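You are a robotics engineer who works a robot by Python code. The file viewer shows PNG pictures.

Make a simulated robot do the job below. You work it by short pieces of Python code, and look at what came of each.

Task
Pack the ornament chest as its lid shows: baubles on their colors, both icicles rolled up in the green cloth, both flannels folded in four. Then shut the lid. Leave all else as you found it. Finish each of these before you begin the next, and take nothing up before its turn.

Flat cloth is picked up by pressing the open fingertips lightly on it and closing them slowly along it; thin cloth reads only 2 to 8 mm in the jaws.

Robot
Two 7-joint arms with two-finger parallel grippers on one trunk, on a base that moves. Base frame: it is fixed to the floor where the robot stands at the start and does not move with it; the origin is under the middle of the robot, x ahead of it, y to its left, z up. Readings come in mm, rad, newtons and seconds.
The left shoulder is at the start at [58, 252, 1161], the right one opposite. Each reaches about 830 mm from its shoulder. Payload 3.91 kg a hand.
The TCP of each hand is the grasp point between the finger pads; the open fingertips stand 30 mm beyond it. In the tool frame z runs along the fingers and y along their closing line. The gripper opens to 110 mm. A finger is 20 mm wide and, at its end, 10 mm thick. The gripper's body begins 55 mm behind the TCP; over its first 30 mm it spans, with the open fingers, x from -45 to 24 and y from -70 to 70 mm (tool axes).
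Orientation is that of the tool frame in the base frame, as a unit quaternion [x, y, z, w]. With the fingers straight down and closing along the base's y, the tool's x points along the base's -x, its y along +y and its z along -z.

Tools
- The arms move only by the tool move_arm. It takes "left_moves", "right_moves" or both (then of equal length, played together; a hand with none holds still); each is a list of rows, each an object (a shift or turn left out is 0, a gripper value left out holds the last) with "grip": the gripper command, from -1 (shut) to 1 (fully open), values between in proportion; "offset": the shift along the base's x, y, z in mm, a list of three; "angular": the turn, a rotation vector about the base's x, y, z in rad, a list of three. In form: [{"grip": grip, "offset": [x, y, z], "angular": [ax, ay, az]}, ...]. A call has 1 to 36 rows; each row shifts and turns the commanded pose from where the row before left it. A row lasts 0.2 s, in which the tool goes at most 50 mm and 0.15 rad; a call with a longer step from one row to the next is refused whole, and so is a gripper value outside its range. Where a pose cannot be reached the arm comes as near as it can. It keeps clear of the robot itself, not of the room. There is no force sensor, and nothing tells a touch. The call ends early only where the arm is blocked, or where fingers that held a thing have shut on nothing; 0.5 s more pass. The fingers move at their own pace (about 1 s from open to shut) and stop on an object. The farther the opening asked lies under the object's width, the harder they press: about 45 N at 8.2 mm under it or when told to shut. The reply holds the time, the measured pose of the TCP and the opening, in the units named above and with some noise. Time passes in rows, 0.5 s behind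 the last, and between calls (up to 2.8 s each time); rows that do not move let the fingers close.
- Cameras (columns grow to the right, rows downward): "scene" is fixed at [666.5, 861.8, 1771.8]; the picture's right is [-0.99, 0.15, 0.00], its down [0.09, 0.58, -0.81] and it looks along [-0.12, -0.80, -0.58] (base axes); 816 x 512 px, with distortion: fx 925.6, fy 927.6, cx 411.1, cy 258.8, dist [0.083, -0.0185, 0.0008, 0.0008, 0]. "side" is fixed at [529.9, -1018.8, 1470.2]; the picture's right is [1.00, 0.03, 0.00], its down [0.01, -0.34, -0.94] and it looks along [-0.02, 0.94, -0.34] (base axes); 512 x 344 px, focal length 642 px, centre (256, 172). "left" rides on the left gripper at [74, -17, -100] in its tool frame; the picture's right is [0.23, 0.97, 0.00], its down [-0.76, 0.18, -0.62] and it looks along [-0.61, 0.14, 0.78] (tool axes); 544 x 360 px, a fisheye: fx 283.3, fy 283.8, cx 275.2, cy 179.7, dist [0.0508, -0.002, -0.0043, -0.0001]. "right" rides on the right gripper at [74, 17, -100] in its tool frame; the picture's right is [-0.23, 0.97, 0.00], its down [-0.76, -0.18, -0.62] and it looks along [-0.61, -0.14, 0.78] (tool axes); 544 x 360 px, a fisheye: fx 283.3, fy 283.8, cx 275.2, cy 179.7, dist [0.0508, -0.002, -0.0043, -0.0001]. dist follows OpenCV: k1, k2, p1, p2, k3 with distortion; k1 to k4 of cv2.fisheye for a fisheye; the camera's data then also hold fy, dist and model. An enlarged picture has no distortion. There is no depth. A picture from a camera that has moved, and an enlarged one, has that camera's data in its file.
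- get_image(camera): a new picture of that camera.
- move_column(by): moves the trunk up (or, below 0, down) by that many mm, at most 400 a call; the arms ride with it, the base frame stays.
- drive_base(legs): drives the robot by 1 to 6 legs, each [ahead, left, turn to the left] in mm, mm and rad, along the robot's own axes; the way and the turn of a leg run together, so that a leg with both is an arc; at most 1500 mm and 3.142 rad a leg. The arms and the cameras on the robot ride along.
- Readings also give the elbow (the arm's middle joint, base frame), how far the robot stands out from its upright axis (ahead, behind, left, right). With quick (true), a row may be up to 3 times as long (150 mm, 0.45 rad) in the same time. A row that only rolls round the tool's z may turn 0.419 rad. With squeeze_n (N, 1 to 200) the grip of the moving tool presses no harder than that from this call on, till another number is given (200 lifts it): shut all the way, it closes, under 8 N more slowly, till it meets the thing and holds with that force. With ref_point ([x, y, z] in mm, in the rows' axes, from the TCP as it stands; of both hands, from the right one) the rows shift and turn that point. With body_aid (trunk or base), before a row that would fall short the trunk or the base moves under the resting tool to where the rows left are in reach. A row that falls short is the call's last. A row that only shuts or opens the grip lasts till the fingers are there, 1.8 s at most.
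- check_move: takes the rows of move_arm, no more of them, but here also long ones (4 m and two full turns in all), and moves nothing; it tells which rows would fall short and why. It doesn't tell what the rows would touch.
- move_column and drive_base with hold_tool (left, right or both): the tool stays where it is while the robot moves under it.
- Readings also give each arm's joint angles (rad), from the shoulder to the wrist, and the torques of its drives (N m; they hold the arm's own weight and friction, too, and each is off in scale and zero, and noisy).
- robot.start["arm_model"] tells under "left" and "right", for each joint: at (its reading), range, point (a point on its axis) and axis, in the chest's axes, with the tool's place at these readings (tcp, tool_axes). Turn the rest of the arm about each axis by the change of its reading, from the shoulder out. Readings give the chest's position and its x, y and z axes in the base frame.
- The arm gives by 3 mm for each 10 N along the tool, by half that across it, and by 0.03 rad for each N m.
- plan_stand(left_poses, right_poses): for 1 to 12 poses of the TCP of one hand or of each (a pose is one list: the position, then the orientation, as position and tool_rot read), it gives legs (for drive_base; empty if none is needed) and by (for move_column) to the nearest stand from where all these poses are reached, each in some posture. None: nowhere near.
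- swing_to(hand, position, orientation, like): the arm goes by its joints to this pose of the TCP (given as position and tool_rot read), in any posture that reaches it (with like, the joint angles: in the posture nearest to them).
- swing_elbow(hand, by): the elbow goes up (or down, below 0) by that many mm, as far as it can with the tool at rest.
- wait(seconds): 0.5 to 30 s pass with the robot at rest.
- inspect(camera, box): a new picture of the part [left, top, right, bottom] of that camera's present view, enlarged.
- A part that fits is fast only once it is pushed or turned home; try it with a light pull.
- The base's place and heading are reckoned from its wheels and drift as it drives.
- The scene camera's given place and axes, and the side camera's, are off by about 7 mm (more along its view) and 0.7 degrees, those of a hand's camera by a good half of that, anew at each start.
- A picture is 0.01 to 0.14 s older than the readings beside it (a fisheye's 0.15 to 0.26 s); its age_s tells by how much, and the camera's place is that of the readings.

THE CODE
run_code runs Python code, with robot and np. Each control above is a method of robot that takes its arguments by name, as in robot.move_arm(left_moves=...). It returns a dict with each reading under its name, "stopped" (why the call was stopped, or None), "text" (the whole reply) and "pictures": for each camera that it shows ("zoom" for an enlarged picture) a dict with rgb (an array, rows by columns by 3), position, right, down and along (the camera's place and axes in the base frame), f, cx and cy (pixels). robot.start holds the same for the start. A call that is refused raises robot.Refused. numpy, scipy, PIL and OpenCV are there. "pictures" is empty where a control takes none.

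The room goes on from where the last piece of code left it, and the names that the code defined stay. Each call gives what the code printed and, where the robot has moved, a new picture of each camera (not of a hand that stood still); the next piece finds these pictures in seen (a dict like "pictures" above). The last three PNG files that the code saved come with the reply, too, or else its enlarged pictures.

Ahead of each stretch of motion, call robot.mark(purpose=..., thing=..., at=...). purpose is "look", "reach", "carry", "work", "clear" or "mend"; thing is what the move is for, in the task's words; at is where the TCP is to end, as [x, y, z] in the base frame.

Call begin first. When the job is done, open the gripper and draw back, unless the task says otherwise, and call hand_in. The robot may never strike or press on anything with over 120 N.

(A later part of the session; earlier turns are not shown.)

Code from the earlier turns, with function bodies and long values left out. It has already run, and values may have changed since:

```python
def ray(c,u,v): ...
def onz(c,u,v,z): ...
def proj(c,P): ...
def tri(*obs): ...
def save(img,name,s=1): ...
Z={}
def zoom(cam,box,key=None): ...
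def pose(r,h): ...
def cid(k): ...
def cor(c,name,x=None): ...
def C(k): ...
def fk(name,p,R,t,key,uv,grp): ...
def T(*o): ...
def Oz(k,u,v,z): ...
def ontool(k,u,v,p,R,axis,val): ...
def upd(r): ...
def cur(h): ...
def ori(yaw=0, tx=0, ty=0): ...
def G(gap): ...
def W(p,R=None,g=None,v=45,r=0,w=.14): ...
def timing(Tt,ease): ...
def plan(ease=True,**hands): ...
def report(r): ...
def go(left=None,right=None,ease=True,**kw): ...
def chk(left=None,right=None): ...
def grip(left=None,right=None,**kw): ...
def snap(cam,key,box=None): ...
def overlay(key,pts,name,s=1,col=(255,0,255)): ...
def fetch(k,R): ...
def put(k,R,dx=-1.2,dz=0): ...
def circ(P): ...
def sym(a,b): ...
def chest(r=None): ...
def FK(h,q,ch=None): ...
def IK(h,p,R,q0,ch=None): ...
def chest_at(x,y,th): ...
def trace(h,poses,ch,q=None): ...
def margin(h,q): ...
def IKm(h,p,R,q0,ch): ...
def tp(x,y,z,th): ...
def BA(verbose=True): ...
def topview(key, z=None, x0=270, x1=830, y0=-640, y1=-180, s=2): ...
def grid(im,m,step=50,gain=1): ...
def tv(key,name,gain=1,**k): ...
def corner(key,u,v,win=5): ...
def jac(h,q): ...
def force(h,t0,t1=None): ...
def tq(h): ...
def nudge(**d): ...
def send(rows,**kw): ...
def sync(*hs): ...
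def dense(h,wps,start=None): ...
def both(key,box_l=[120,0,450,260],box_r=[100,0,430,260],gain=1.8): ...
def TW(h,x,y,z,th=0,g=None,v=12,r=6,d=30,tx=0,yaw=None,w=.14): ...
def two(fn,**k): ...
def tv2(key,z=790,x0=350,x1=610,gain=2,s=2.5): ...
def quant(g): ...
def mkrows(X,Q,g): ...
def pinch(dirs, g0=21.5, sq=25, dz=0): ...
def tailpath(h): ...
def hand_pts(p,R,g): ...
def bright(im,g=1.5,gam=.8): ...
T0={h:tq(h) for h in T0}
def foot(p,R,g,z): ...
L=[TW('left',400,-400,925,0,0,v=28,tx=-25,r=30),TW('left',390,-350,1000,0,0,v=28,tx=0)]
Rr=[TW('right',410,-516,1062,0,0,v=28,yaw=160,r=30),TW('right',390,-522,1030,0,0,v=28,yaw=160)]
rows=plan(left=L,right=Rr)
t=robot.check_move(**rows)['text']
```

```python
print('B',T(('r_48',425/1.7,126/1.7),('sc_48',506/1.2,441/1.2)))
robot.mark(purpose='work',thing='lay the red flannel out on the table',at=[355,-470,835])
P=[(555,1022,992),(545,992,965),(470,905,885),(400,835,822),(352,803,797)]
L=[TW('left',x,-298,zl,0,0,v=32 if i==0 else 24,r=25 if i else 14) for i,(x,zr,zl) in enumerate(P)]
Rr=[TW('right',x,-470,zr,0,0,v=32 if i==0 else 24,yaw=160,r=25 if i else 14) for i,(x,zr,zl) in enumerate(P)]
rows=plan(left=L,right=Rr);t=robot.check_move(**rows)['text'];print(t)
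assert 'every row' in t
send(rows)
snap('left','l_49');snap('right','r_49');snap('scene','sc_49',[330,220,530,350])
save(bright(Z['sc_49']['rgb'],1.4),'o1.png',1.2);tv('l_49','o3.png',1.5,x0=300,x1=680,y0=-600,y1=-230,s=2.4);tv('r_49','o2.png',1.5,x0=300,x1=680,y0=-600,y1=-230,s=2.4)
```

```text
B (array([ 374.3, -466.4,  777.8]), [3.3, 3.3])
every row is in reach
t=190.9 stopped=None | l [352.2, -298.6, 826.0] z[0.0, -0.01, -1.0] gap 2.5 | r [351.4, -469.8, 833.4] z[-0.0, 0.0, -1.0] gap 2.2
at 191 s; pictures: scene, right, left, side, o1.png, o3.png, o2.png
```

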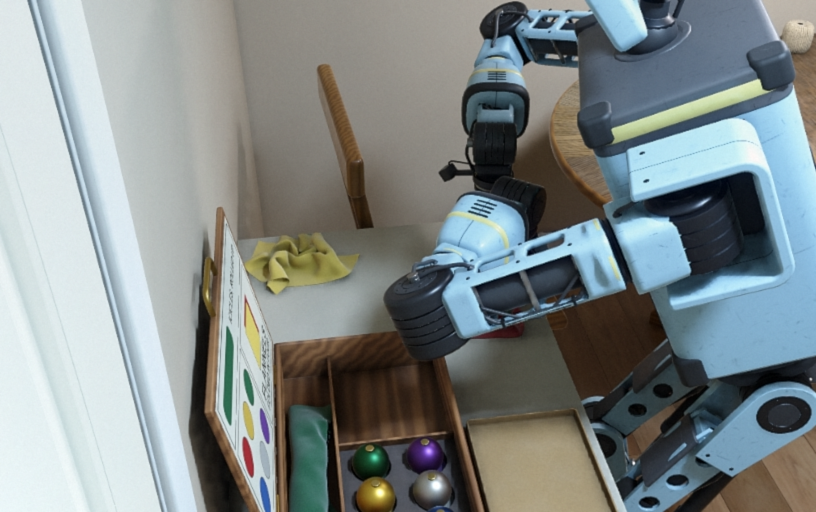

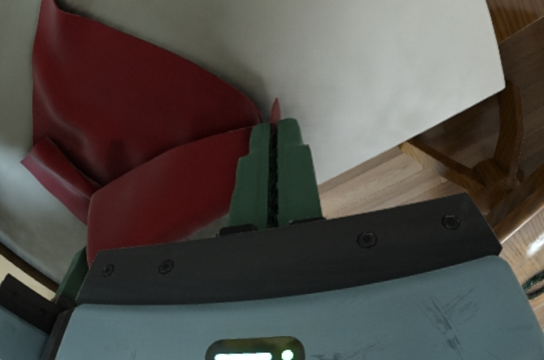

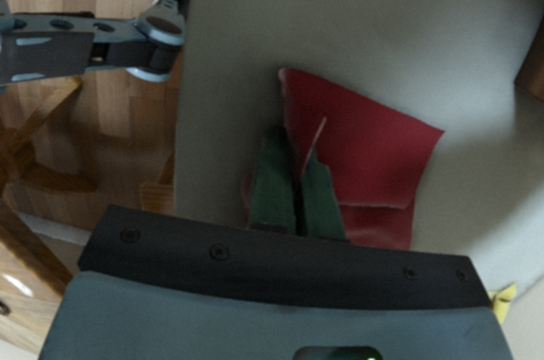

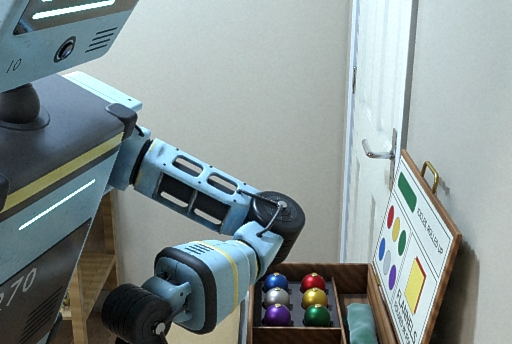

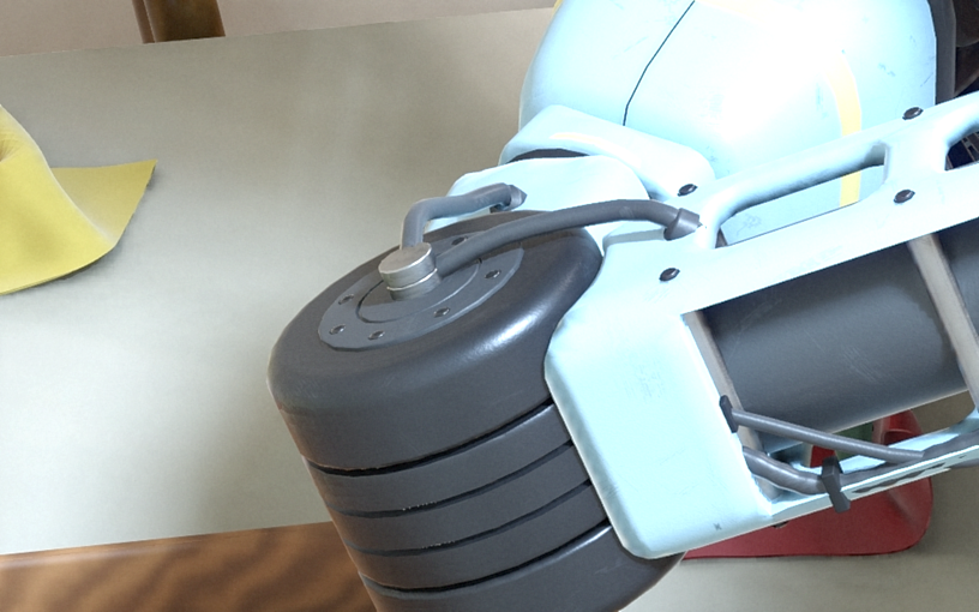

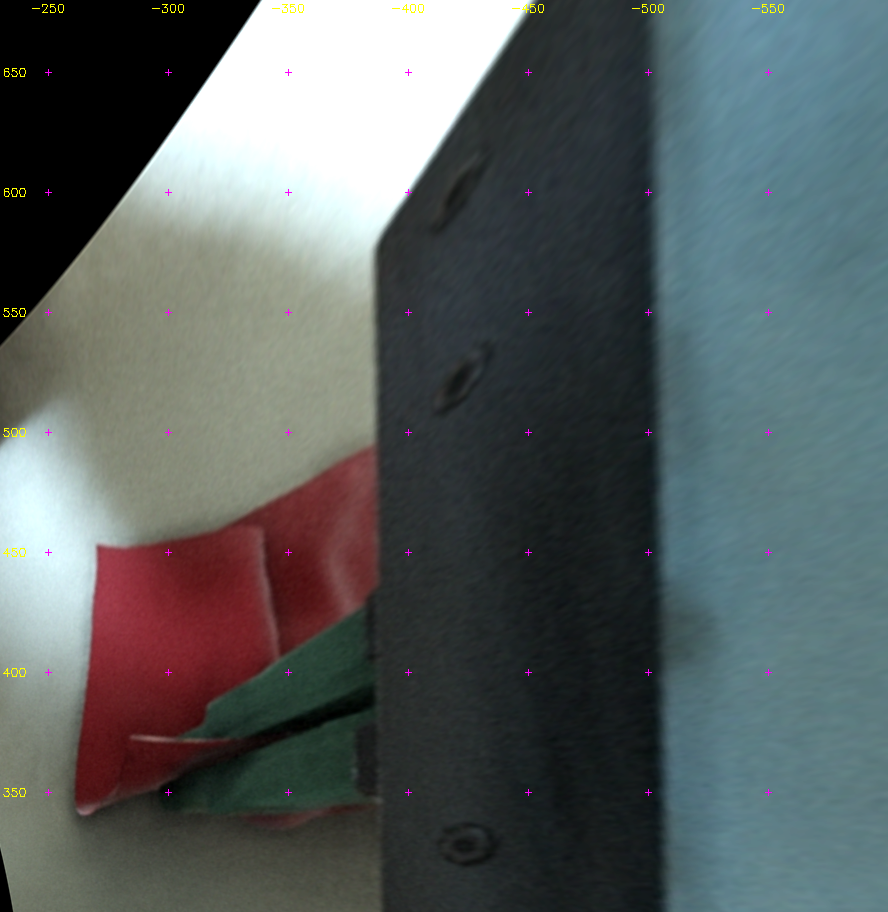

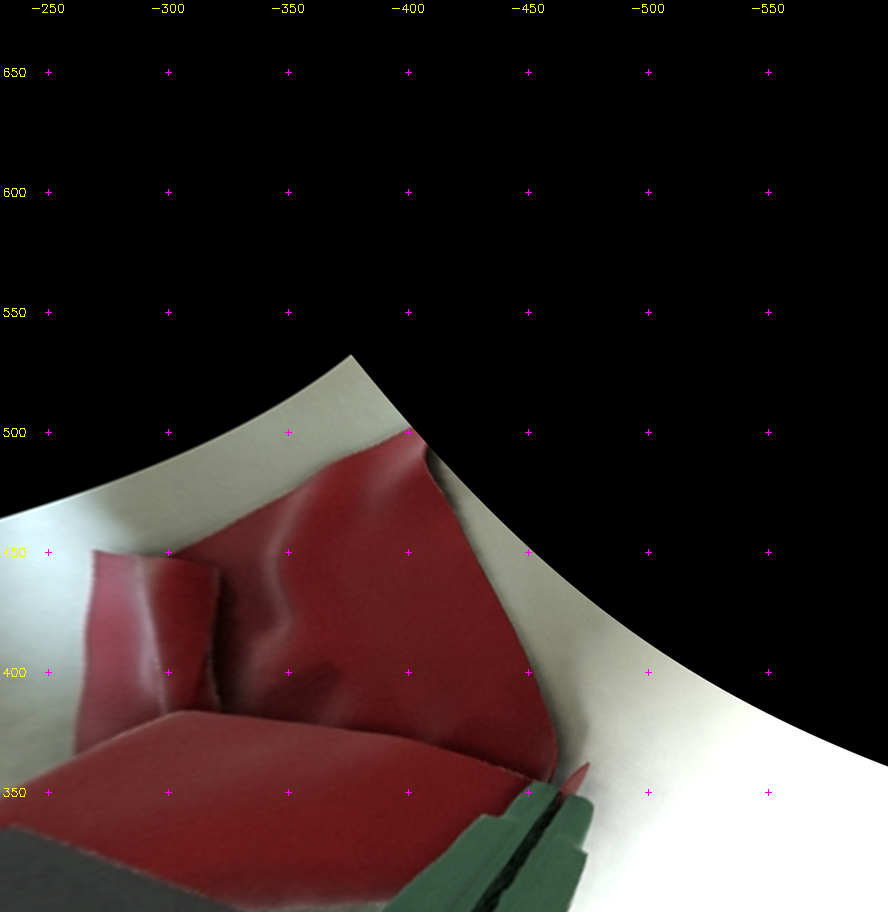

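```python
robot.mark(purpose='clear',thing='fold of the red flannel',at=[400,-300,900])
grip(left=30)
robot.mark(purpose='reach',thing='second corner of the red flannel',at=[490,-392,811])
L=[TW('left',352,-296,865,0,30,v=30,r=20),TW('left',440,-330,872,0,30,v=35,r=30,yaw=-120),TW('left',492,-385,845,0,30,v=30,yaw=-152)]
rows=plan(left=L);t=robot.check_move(**rows)['text'];print(t)
assert 'every row' in t
send(rows)
snap('left','l_50');snap('right','r_50')
tv('l_50','o3.png',1.5,x0=330,x1=580,y0=-520,y1=-250,s=3.4);save(bright(Z['l_50']['rgb'],1.5),'o2.png',2)
```

```text
t=191.7 stopped=None | l [352.1, -298.3, 825.8] z[-0.0, -0.0, -1.0] gap 29.5 | r [351.7, -469.9, 833.5] z[-0.0, 0.0, -1.0] gap 2.2
every row is in reach
t=194.3 stopped=None | l [492.4, -385.5, 874.0] z[-0.01, -0.0, -1.0] gap 29.5 | r [351.7, -469.8, 833.5] z[-0.0, 0.0, -1.0] gap 2.2
at 194 s; pictures: scene, left, side, o3.png, o2.png
```

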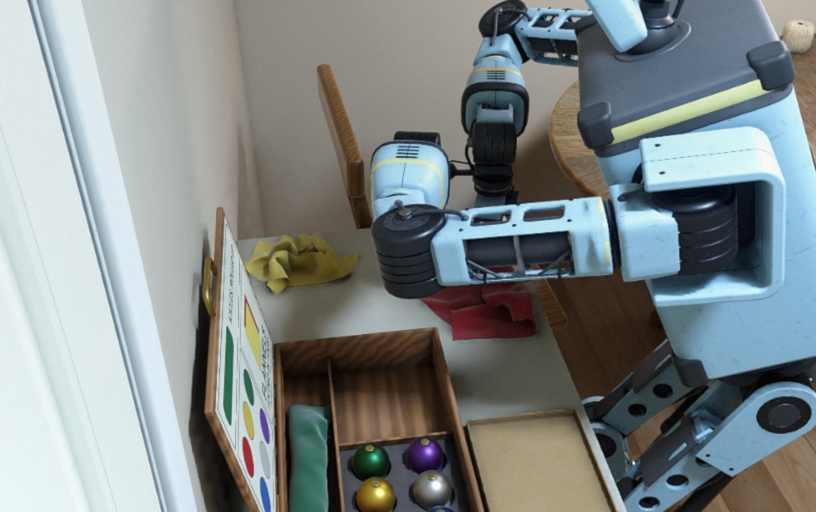

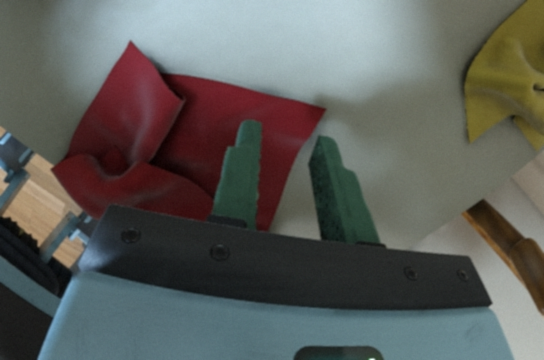

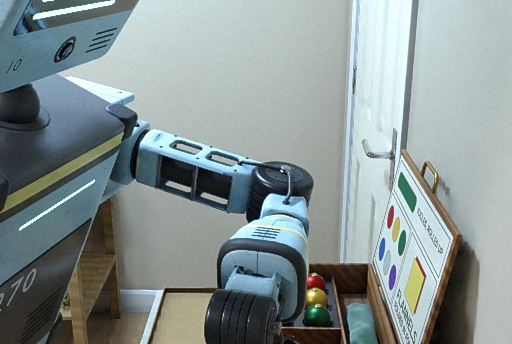

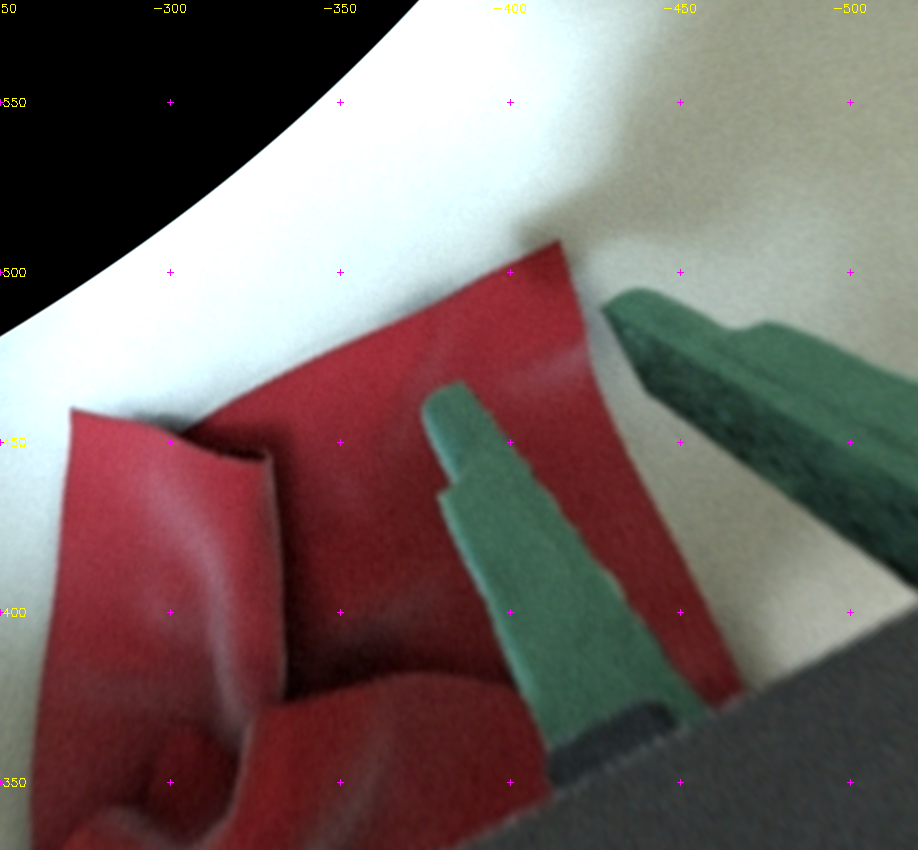

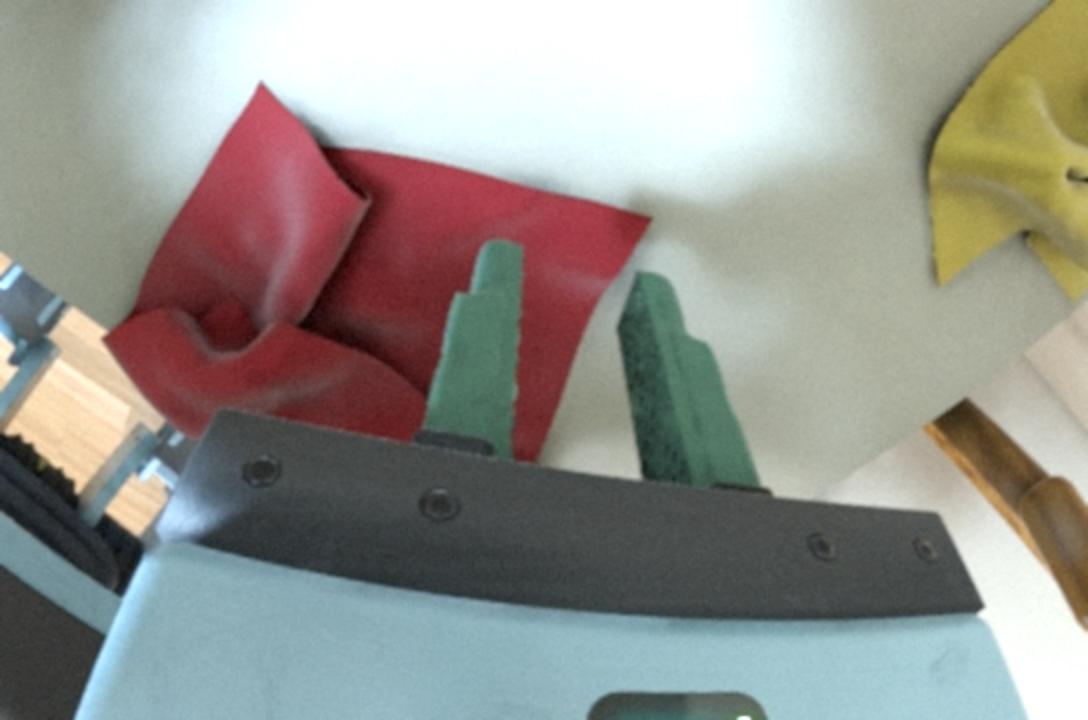

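```python
robot.mark(purpose='work',thing='pinch the second corner of the red flannel',at=[483,-386,811])
sync('left')
go(left=[TW('left',486.3,-399.7,815,0,30,v=22,r=10,yaw=-166),TW('left',486.3,-399.7,786,0,30,v=14,yaw=-166)])
T0['left']=tq('left');snap('left','l_51');p,R=cur('left');overlay('l_51',foot(p,R,30,781),'o1.png',2)
go(left=[TW('left',486.3,-399.7,777,0,30,v=4.5,yaw=-166)],ease=False);print(force('left',T0['left']))
pinch({'left':[-.24,.97,0]},g0=29.5,sq=30,dz=.5)
snap('left','l_52',[170,30,420,250]);save(bright(Z['l_52']['rgb'],1.4),'o2.png',1.3)
```

```text
t=195.7 stopped=None | l [486.0, -399.9, 816.1] z[0.0, 0.0, -1.0] gap 29.5 | r [351.7, -469.9, 833.5] z[-0.0, 0.0, -1.0] gap 2.2
t=196.4 stopped=None | l [486.0, -399.6, 811.5] z[0.0, -0.0, -1.0] gap 29.5 | r [351.2, -469.6, 833.7] z[-0.0, -0.0, -1.0] gap 2.2
[0.5 0.6 6.2]
t=198.1 stopped=None | l [483.0, -388.1, 811.4] z[0.01, -0.0, -1.0] gap 2.2 | r [351.3, -470.0, 833.5] z[-0.0, 0.0, -1.0] gap 2.2
at 198 s; pictures: scene, left, side, o1.png, o2.png
```

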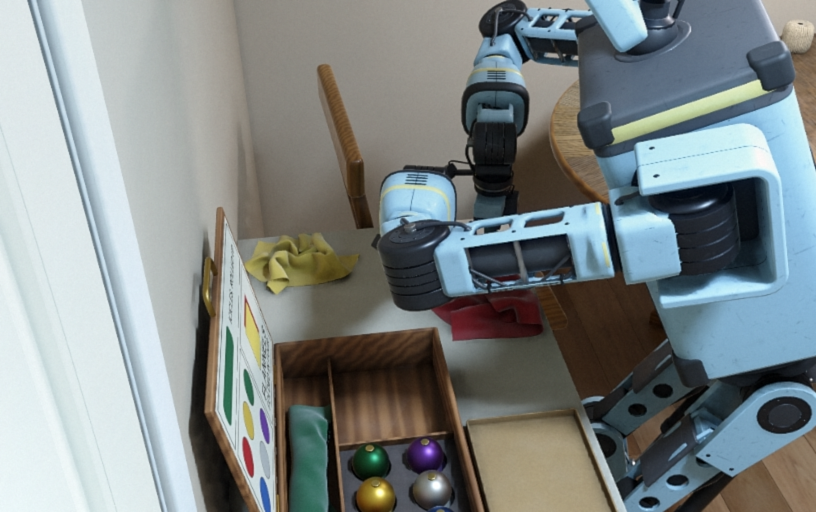

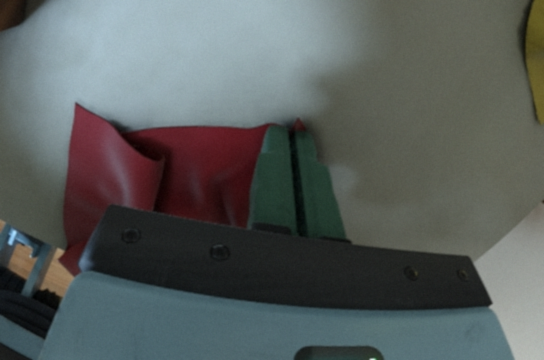

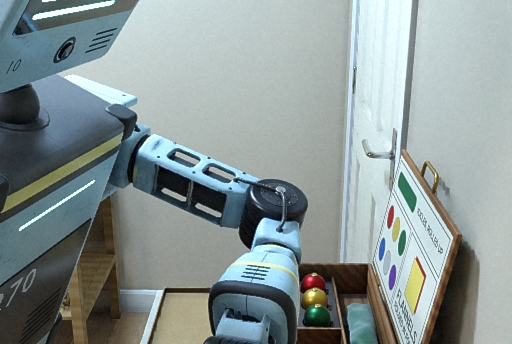

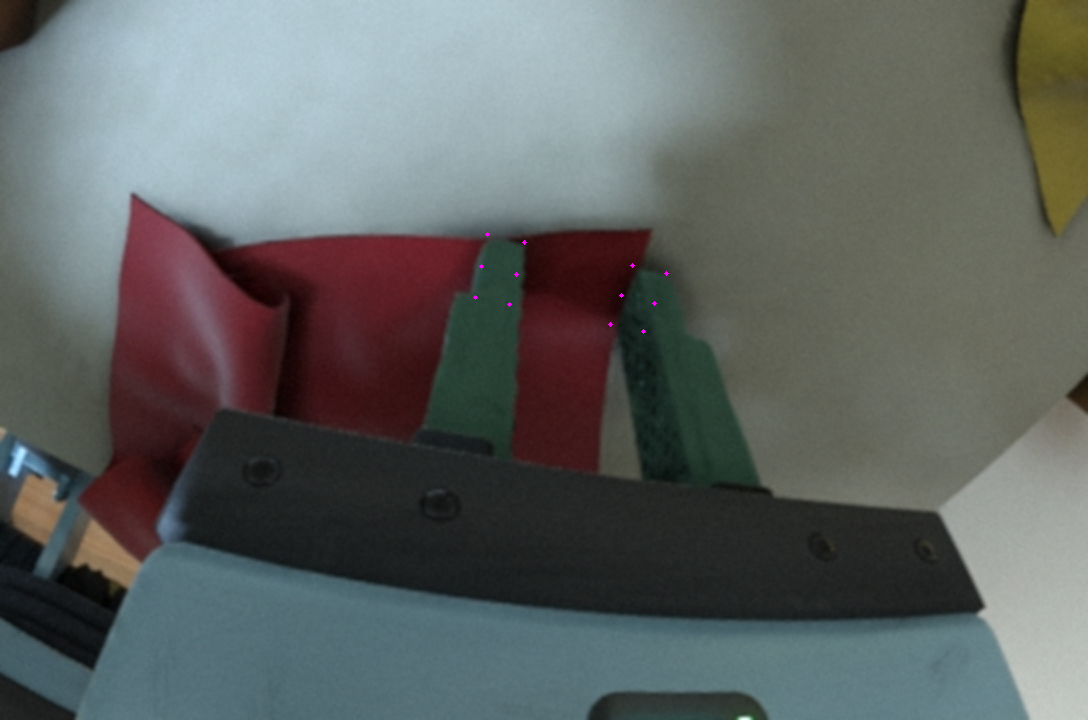

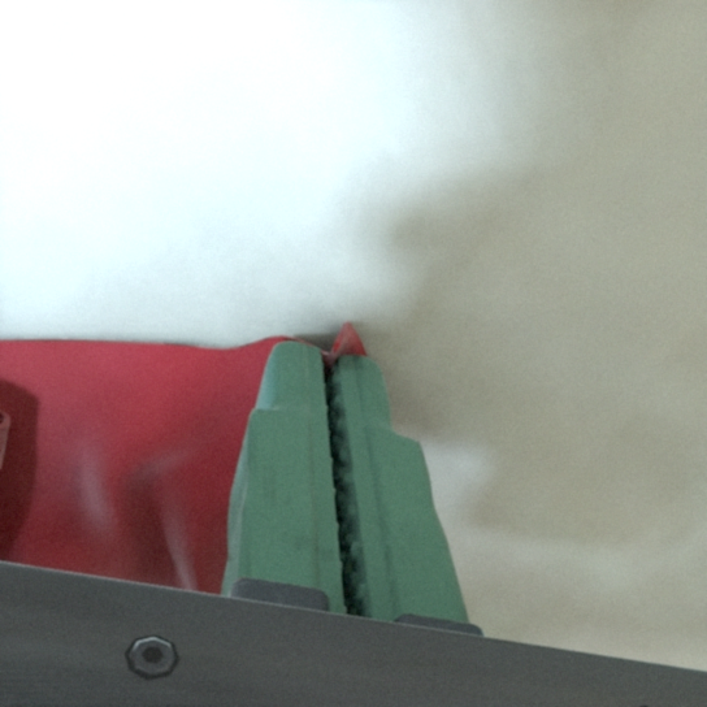

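```python
robot.mark(purpose='work',thing='spread the red flannel by two corners',at=[395,-330,1035])
L=[TW('left',478,-382,830,0,0,v=22,r=25,yaw=-160),TW('left',440,-345,930,0,0,v=30,r=40,yaw=-120),TW('left',395,-328,1005,0,0,v=30,yaw=-90)]
Rr=[TW('right',356,-472,840,0,0,v=22,r=25,yaw=154),TW('right',372,-492,932,0,0,v=30,r=40,yaw=120),TW('right',395,-502,1005,0,0,v=30,yaw=90)]
rows=plan(left=L,right=Rr);t=robot.check_move(**rows)['text'];print(t)
assert 'every row' in t
send(rows)
snap('left','l_53');snap('right','r_53');snap('scene','sc_53',[380,100,560,330])
save(bright(Z['sc_53']['rgb'],1.5),'o1.png',1.2);both('53z',[170,0,400,260],[150,0,380,260],gain=1.5)
```

```text
every row is in reach
t=201.2 stopped=None | l [394.4, -327.4, 1035.5] z[0.0, 0.0, -1.0] gap 1.8 | r [395.6, -502.1, 1035.8] z[0.0, 0.0, -1.0] gap 2.2
at 202 s; pictures: scene, right, left, side, o1.png
```

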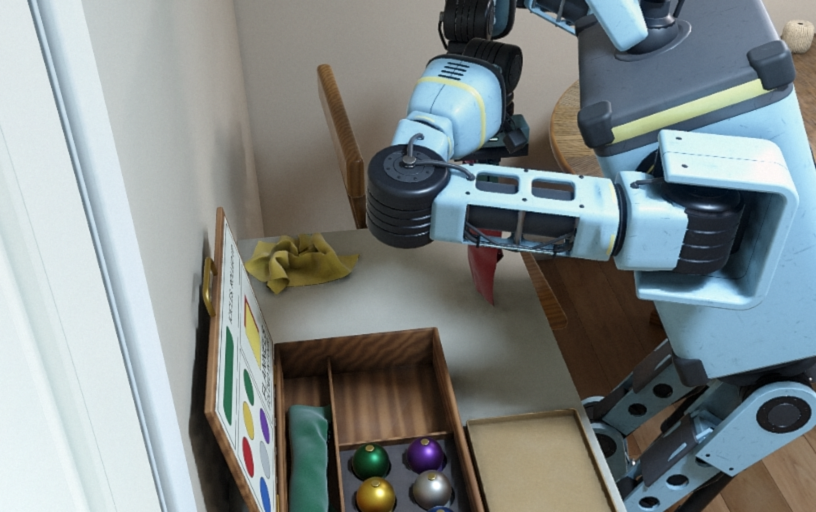

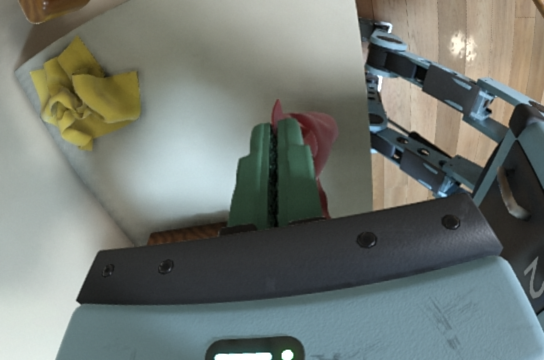

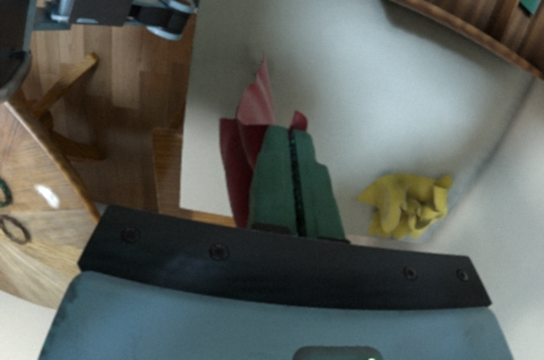

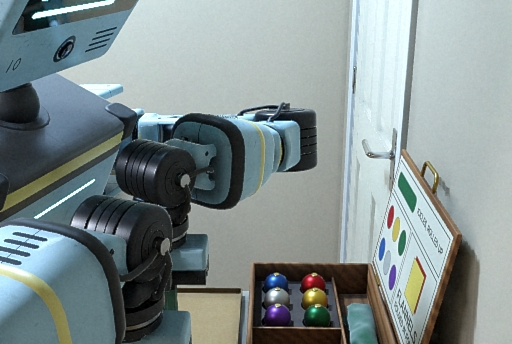

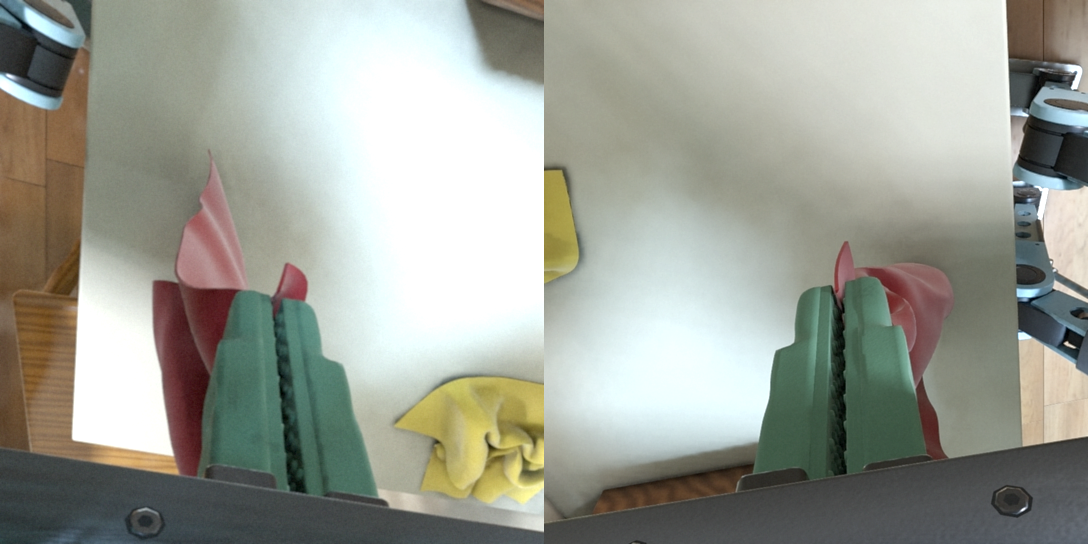

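```python
T0={h:tq(h) for h in T0}
go(left=[TW('left',395,-319,1005,0,0,v=5)],right=[TW('right',395,-511,1005,0,0,v=5)],ease=False)
print([force(h,T0[h]) for h in T0])
snap('scene','sc_54',[420,130,560,330]);save(bright(Z['sc_54']['rgb'],1.5),'o2.png',1.2);both('54z',[170,0,400,260],[150,0,380,260],gain=1.5)
```

```text
t=203.4 stopped=None | l [394.7, -319.1, 1035.5] z[0.0, 0.0, -1.0] gap 1.8 | r [394.6, -510.8, 1035.2] z[0.0, 0.01, -1.0] gap 2.2
[array([ 0.6, -0.7,  0.9]), array([ 0.3,  0.8, -0.2])]
at 204 s; pictures: scene, right, left, side, o2.png, o1.png
```

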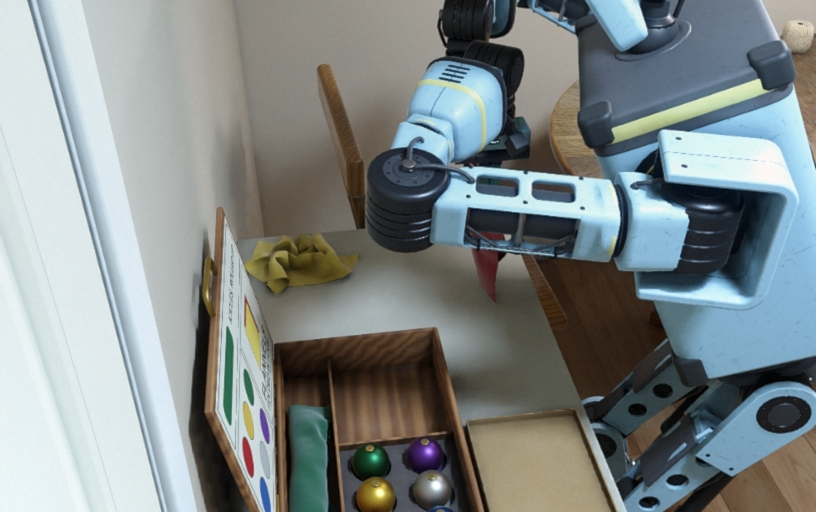

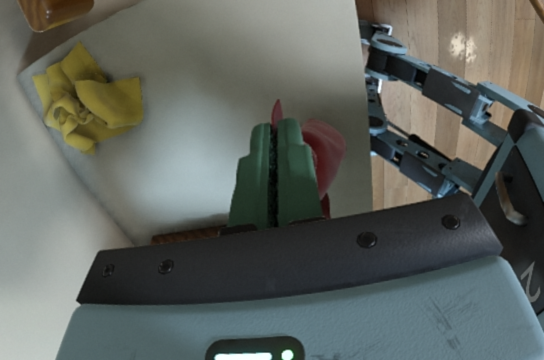

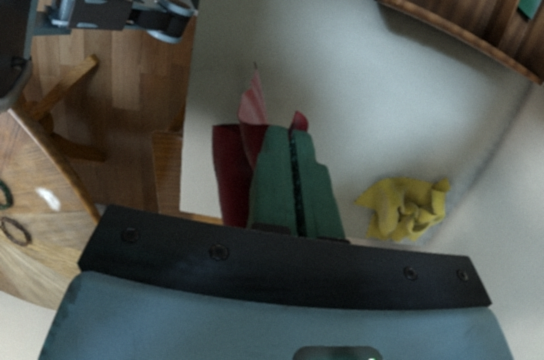

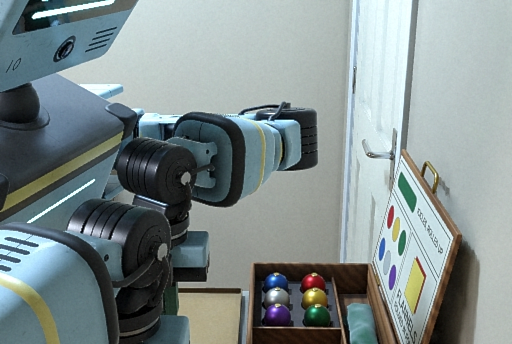

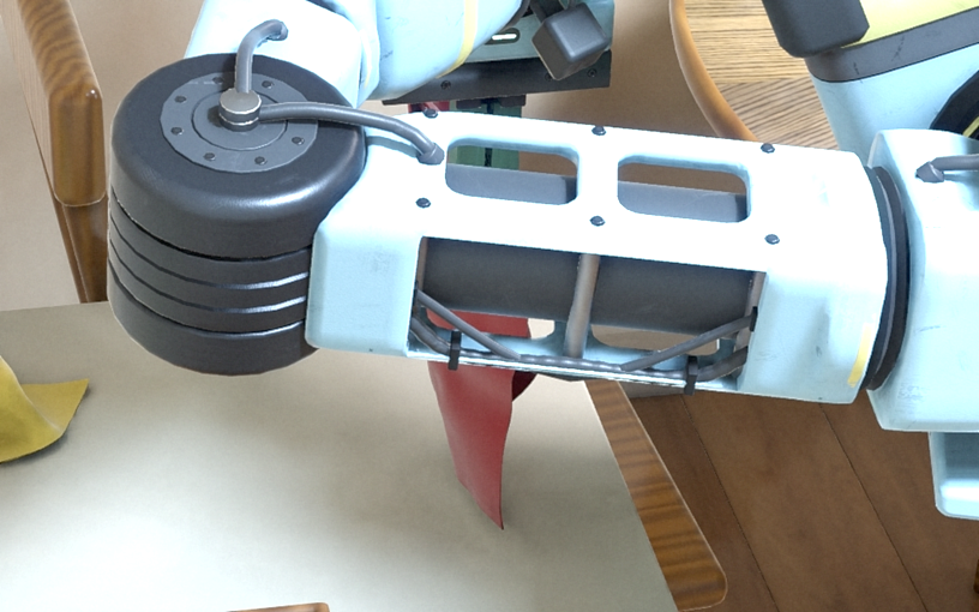

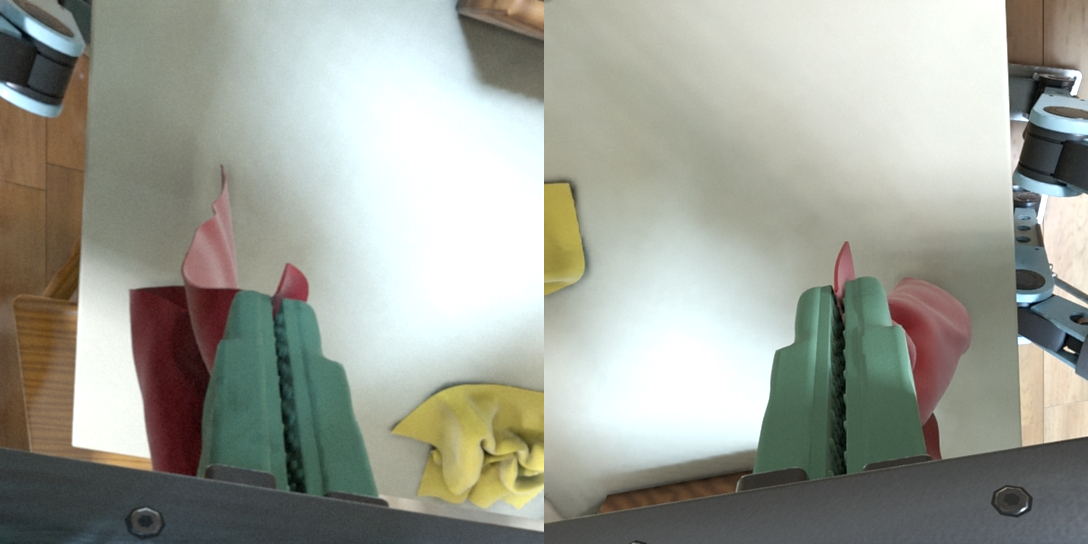

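```python
go(left=[TW('left',395,-312,1008,0,0,v=4)],right=[TW('right',395,-518,1008,0,0,v=4)],ease=False)
print([force(h,T0[h]) for h in T0])
snap('scene','sc_55',[420,130,560,330]);save(bright(Z['sc_55']['rgb'],1.5),'o2.png',1.2);both('55z',[170,0,400,260],[150,0,380,260],gain=1.5)
```

```text
t=206.2 stopped=None | l [394.8, -311.5, 1038.5] z[0.0, 0.0, -1.0] gap 1.8 | r [394.6, -517.7, 1038.2] z[0.0, 0.01, -1.0] gap 2.2
[array([ 0.7, -1. ,  2.4]), array([ 0.4,  1.1, -0.9])]
at 207 s; pictures: scene, right, left, side, o2.png, o1.png
```

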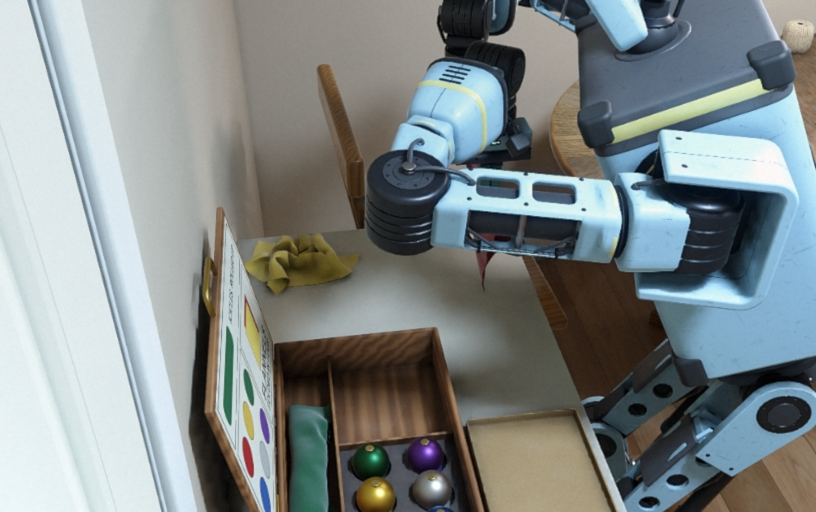

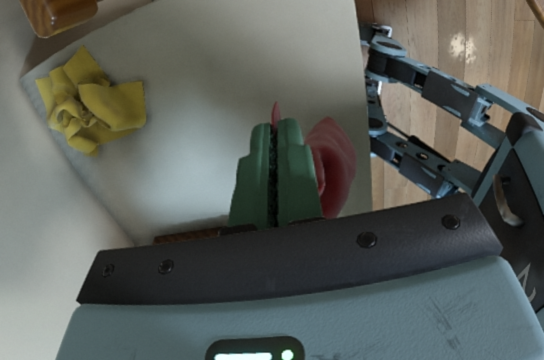

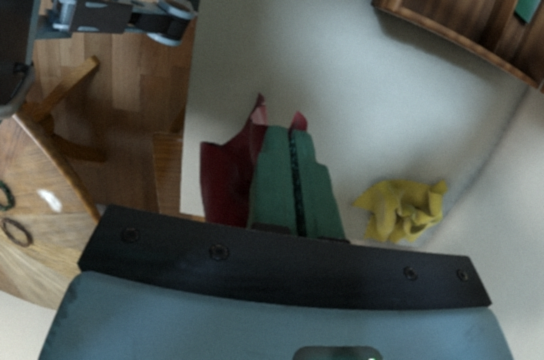

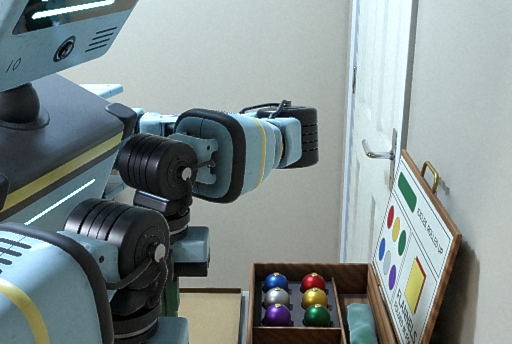

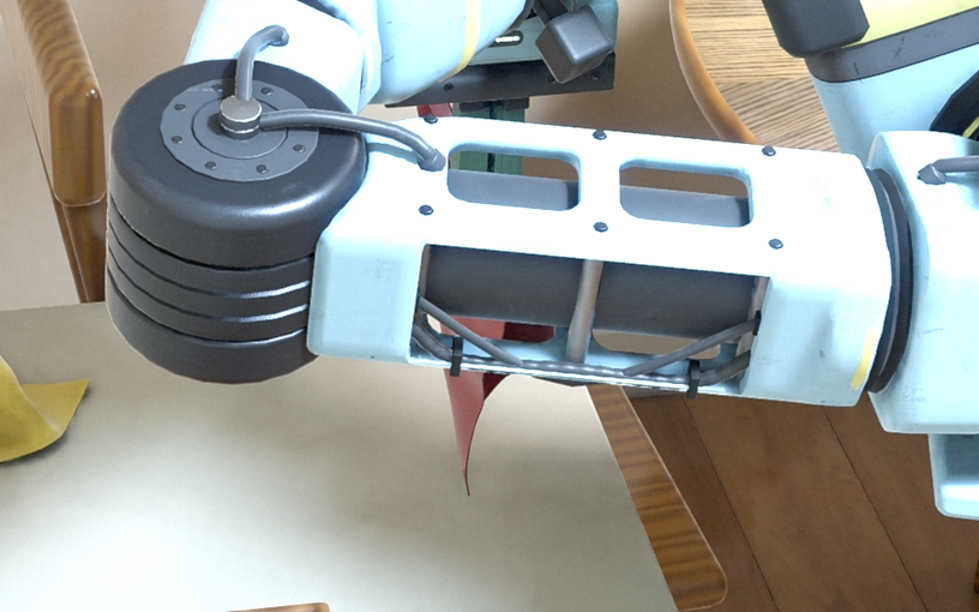

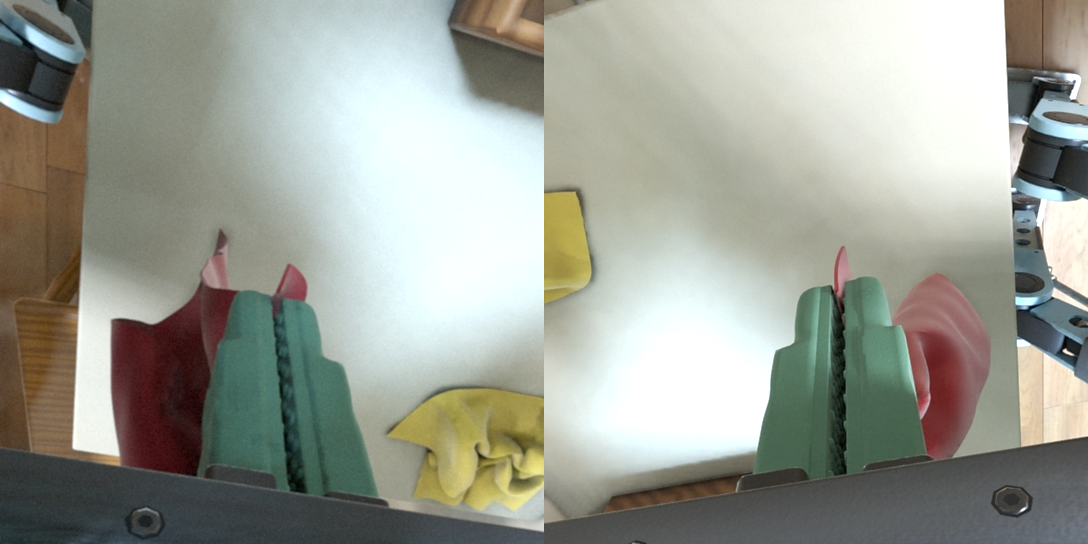

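```python
print('D',T(('l_55z',111,319),('r_55z',396,272)))
print('C',T(('l_55z',222,230),('sc_55',468/1.2,495/1.2)),'before',T(('l_54z',222,165),('sc_54',503/1.2,529/1.2)),T(('l_53z',210,150),('sc_53',0,0))[0] is None)
print('D before',T(('l_54z',130,288),('r_54z',910-544,278)))
both('55y',[190,80,300,240],[280,90,380,230],gain=1.9)
```

```text
D (array([ 336.2, -430.8,  834.6]), [12.9, 12.9])
C (array([ 385.9, -366.8,  795.2]), [0.3, 0.3]) before (array([ 375.4, -330.4,  798.7]), [1.8, 1.8]) False
D before (array([ 350.3, -418.2,  821.5]), [18.1, 18.1])
at 207 s; pictures: o1.png
```

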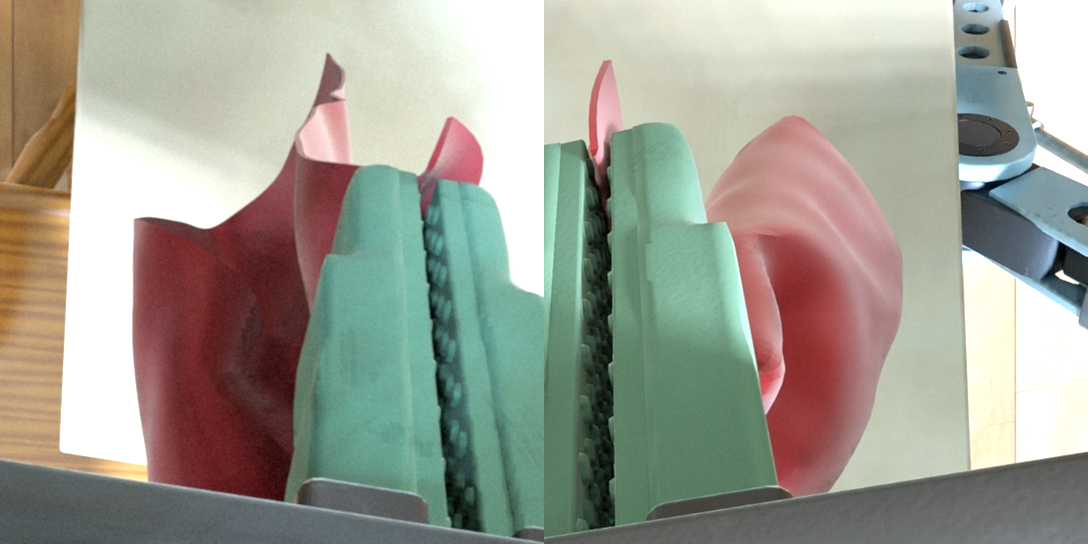

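```python
robot.mark(purpose='mend',thing='lay the red flannel down to take a fresh corner',at=[575,-295,830])
P=[(402,992),(470,905),(535,838),(580,800)]
YL=[-308,-298,-295,-295]
L=[TW('left',x,y,z,0,0,v=22,r=25) for (x,z),y in zip(P,YL)]
Rr=[TW('right',x,y-192,z,0,0,v=22,r=25) for (x,z),y in zip(P,YL)]
rows=plan(left=L,right=Rr);t=robot.check_move(**rows)['text'];print(t)
assert 'every row' in t
send(rows)
snap('left','l_56');snap('right','r_56');snap('scene','sc_56',[340,220,540,350])
save(bright(Z['sc_56']['rgb'],1.4),'o1.png',1.2);tv('l_56','o3.png',1.5,x0=300,x1=680,y0=-600,y1=-230,s=2.4);tv('r_56','o2.png',1.5,x0=300,x1=680,y0=-600,y1=-230,s=2.4)
```

```text
every row is in reach
t=210.4 stopped=None | l [579.5, -295.0, 830.0] z[0.0, 0.01, -1.0] gap 1.8 | r [580.3, -487.3, 830.0] z[0.0, 0.0, -1.0] gap 2.2
at 210 s; pictures: scene, right, left, side, o1.png, o3.png, o2.png
```

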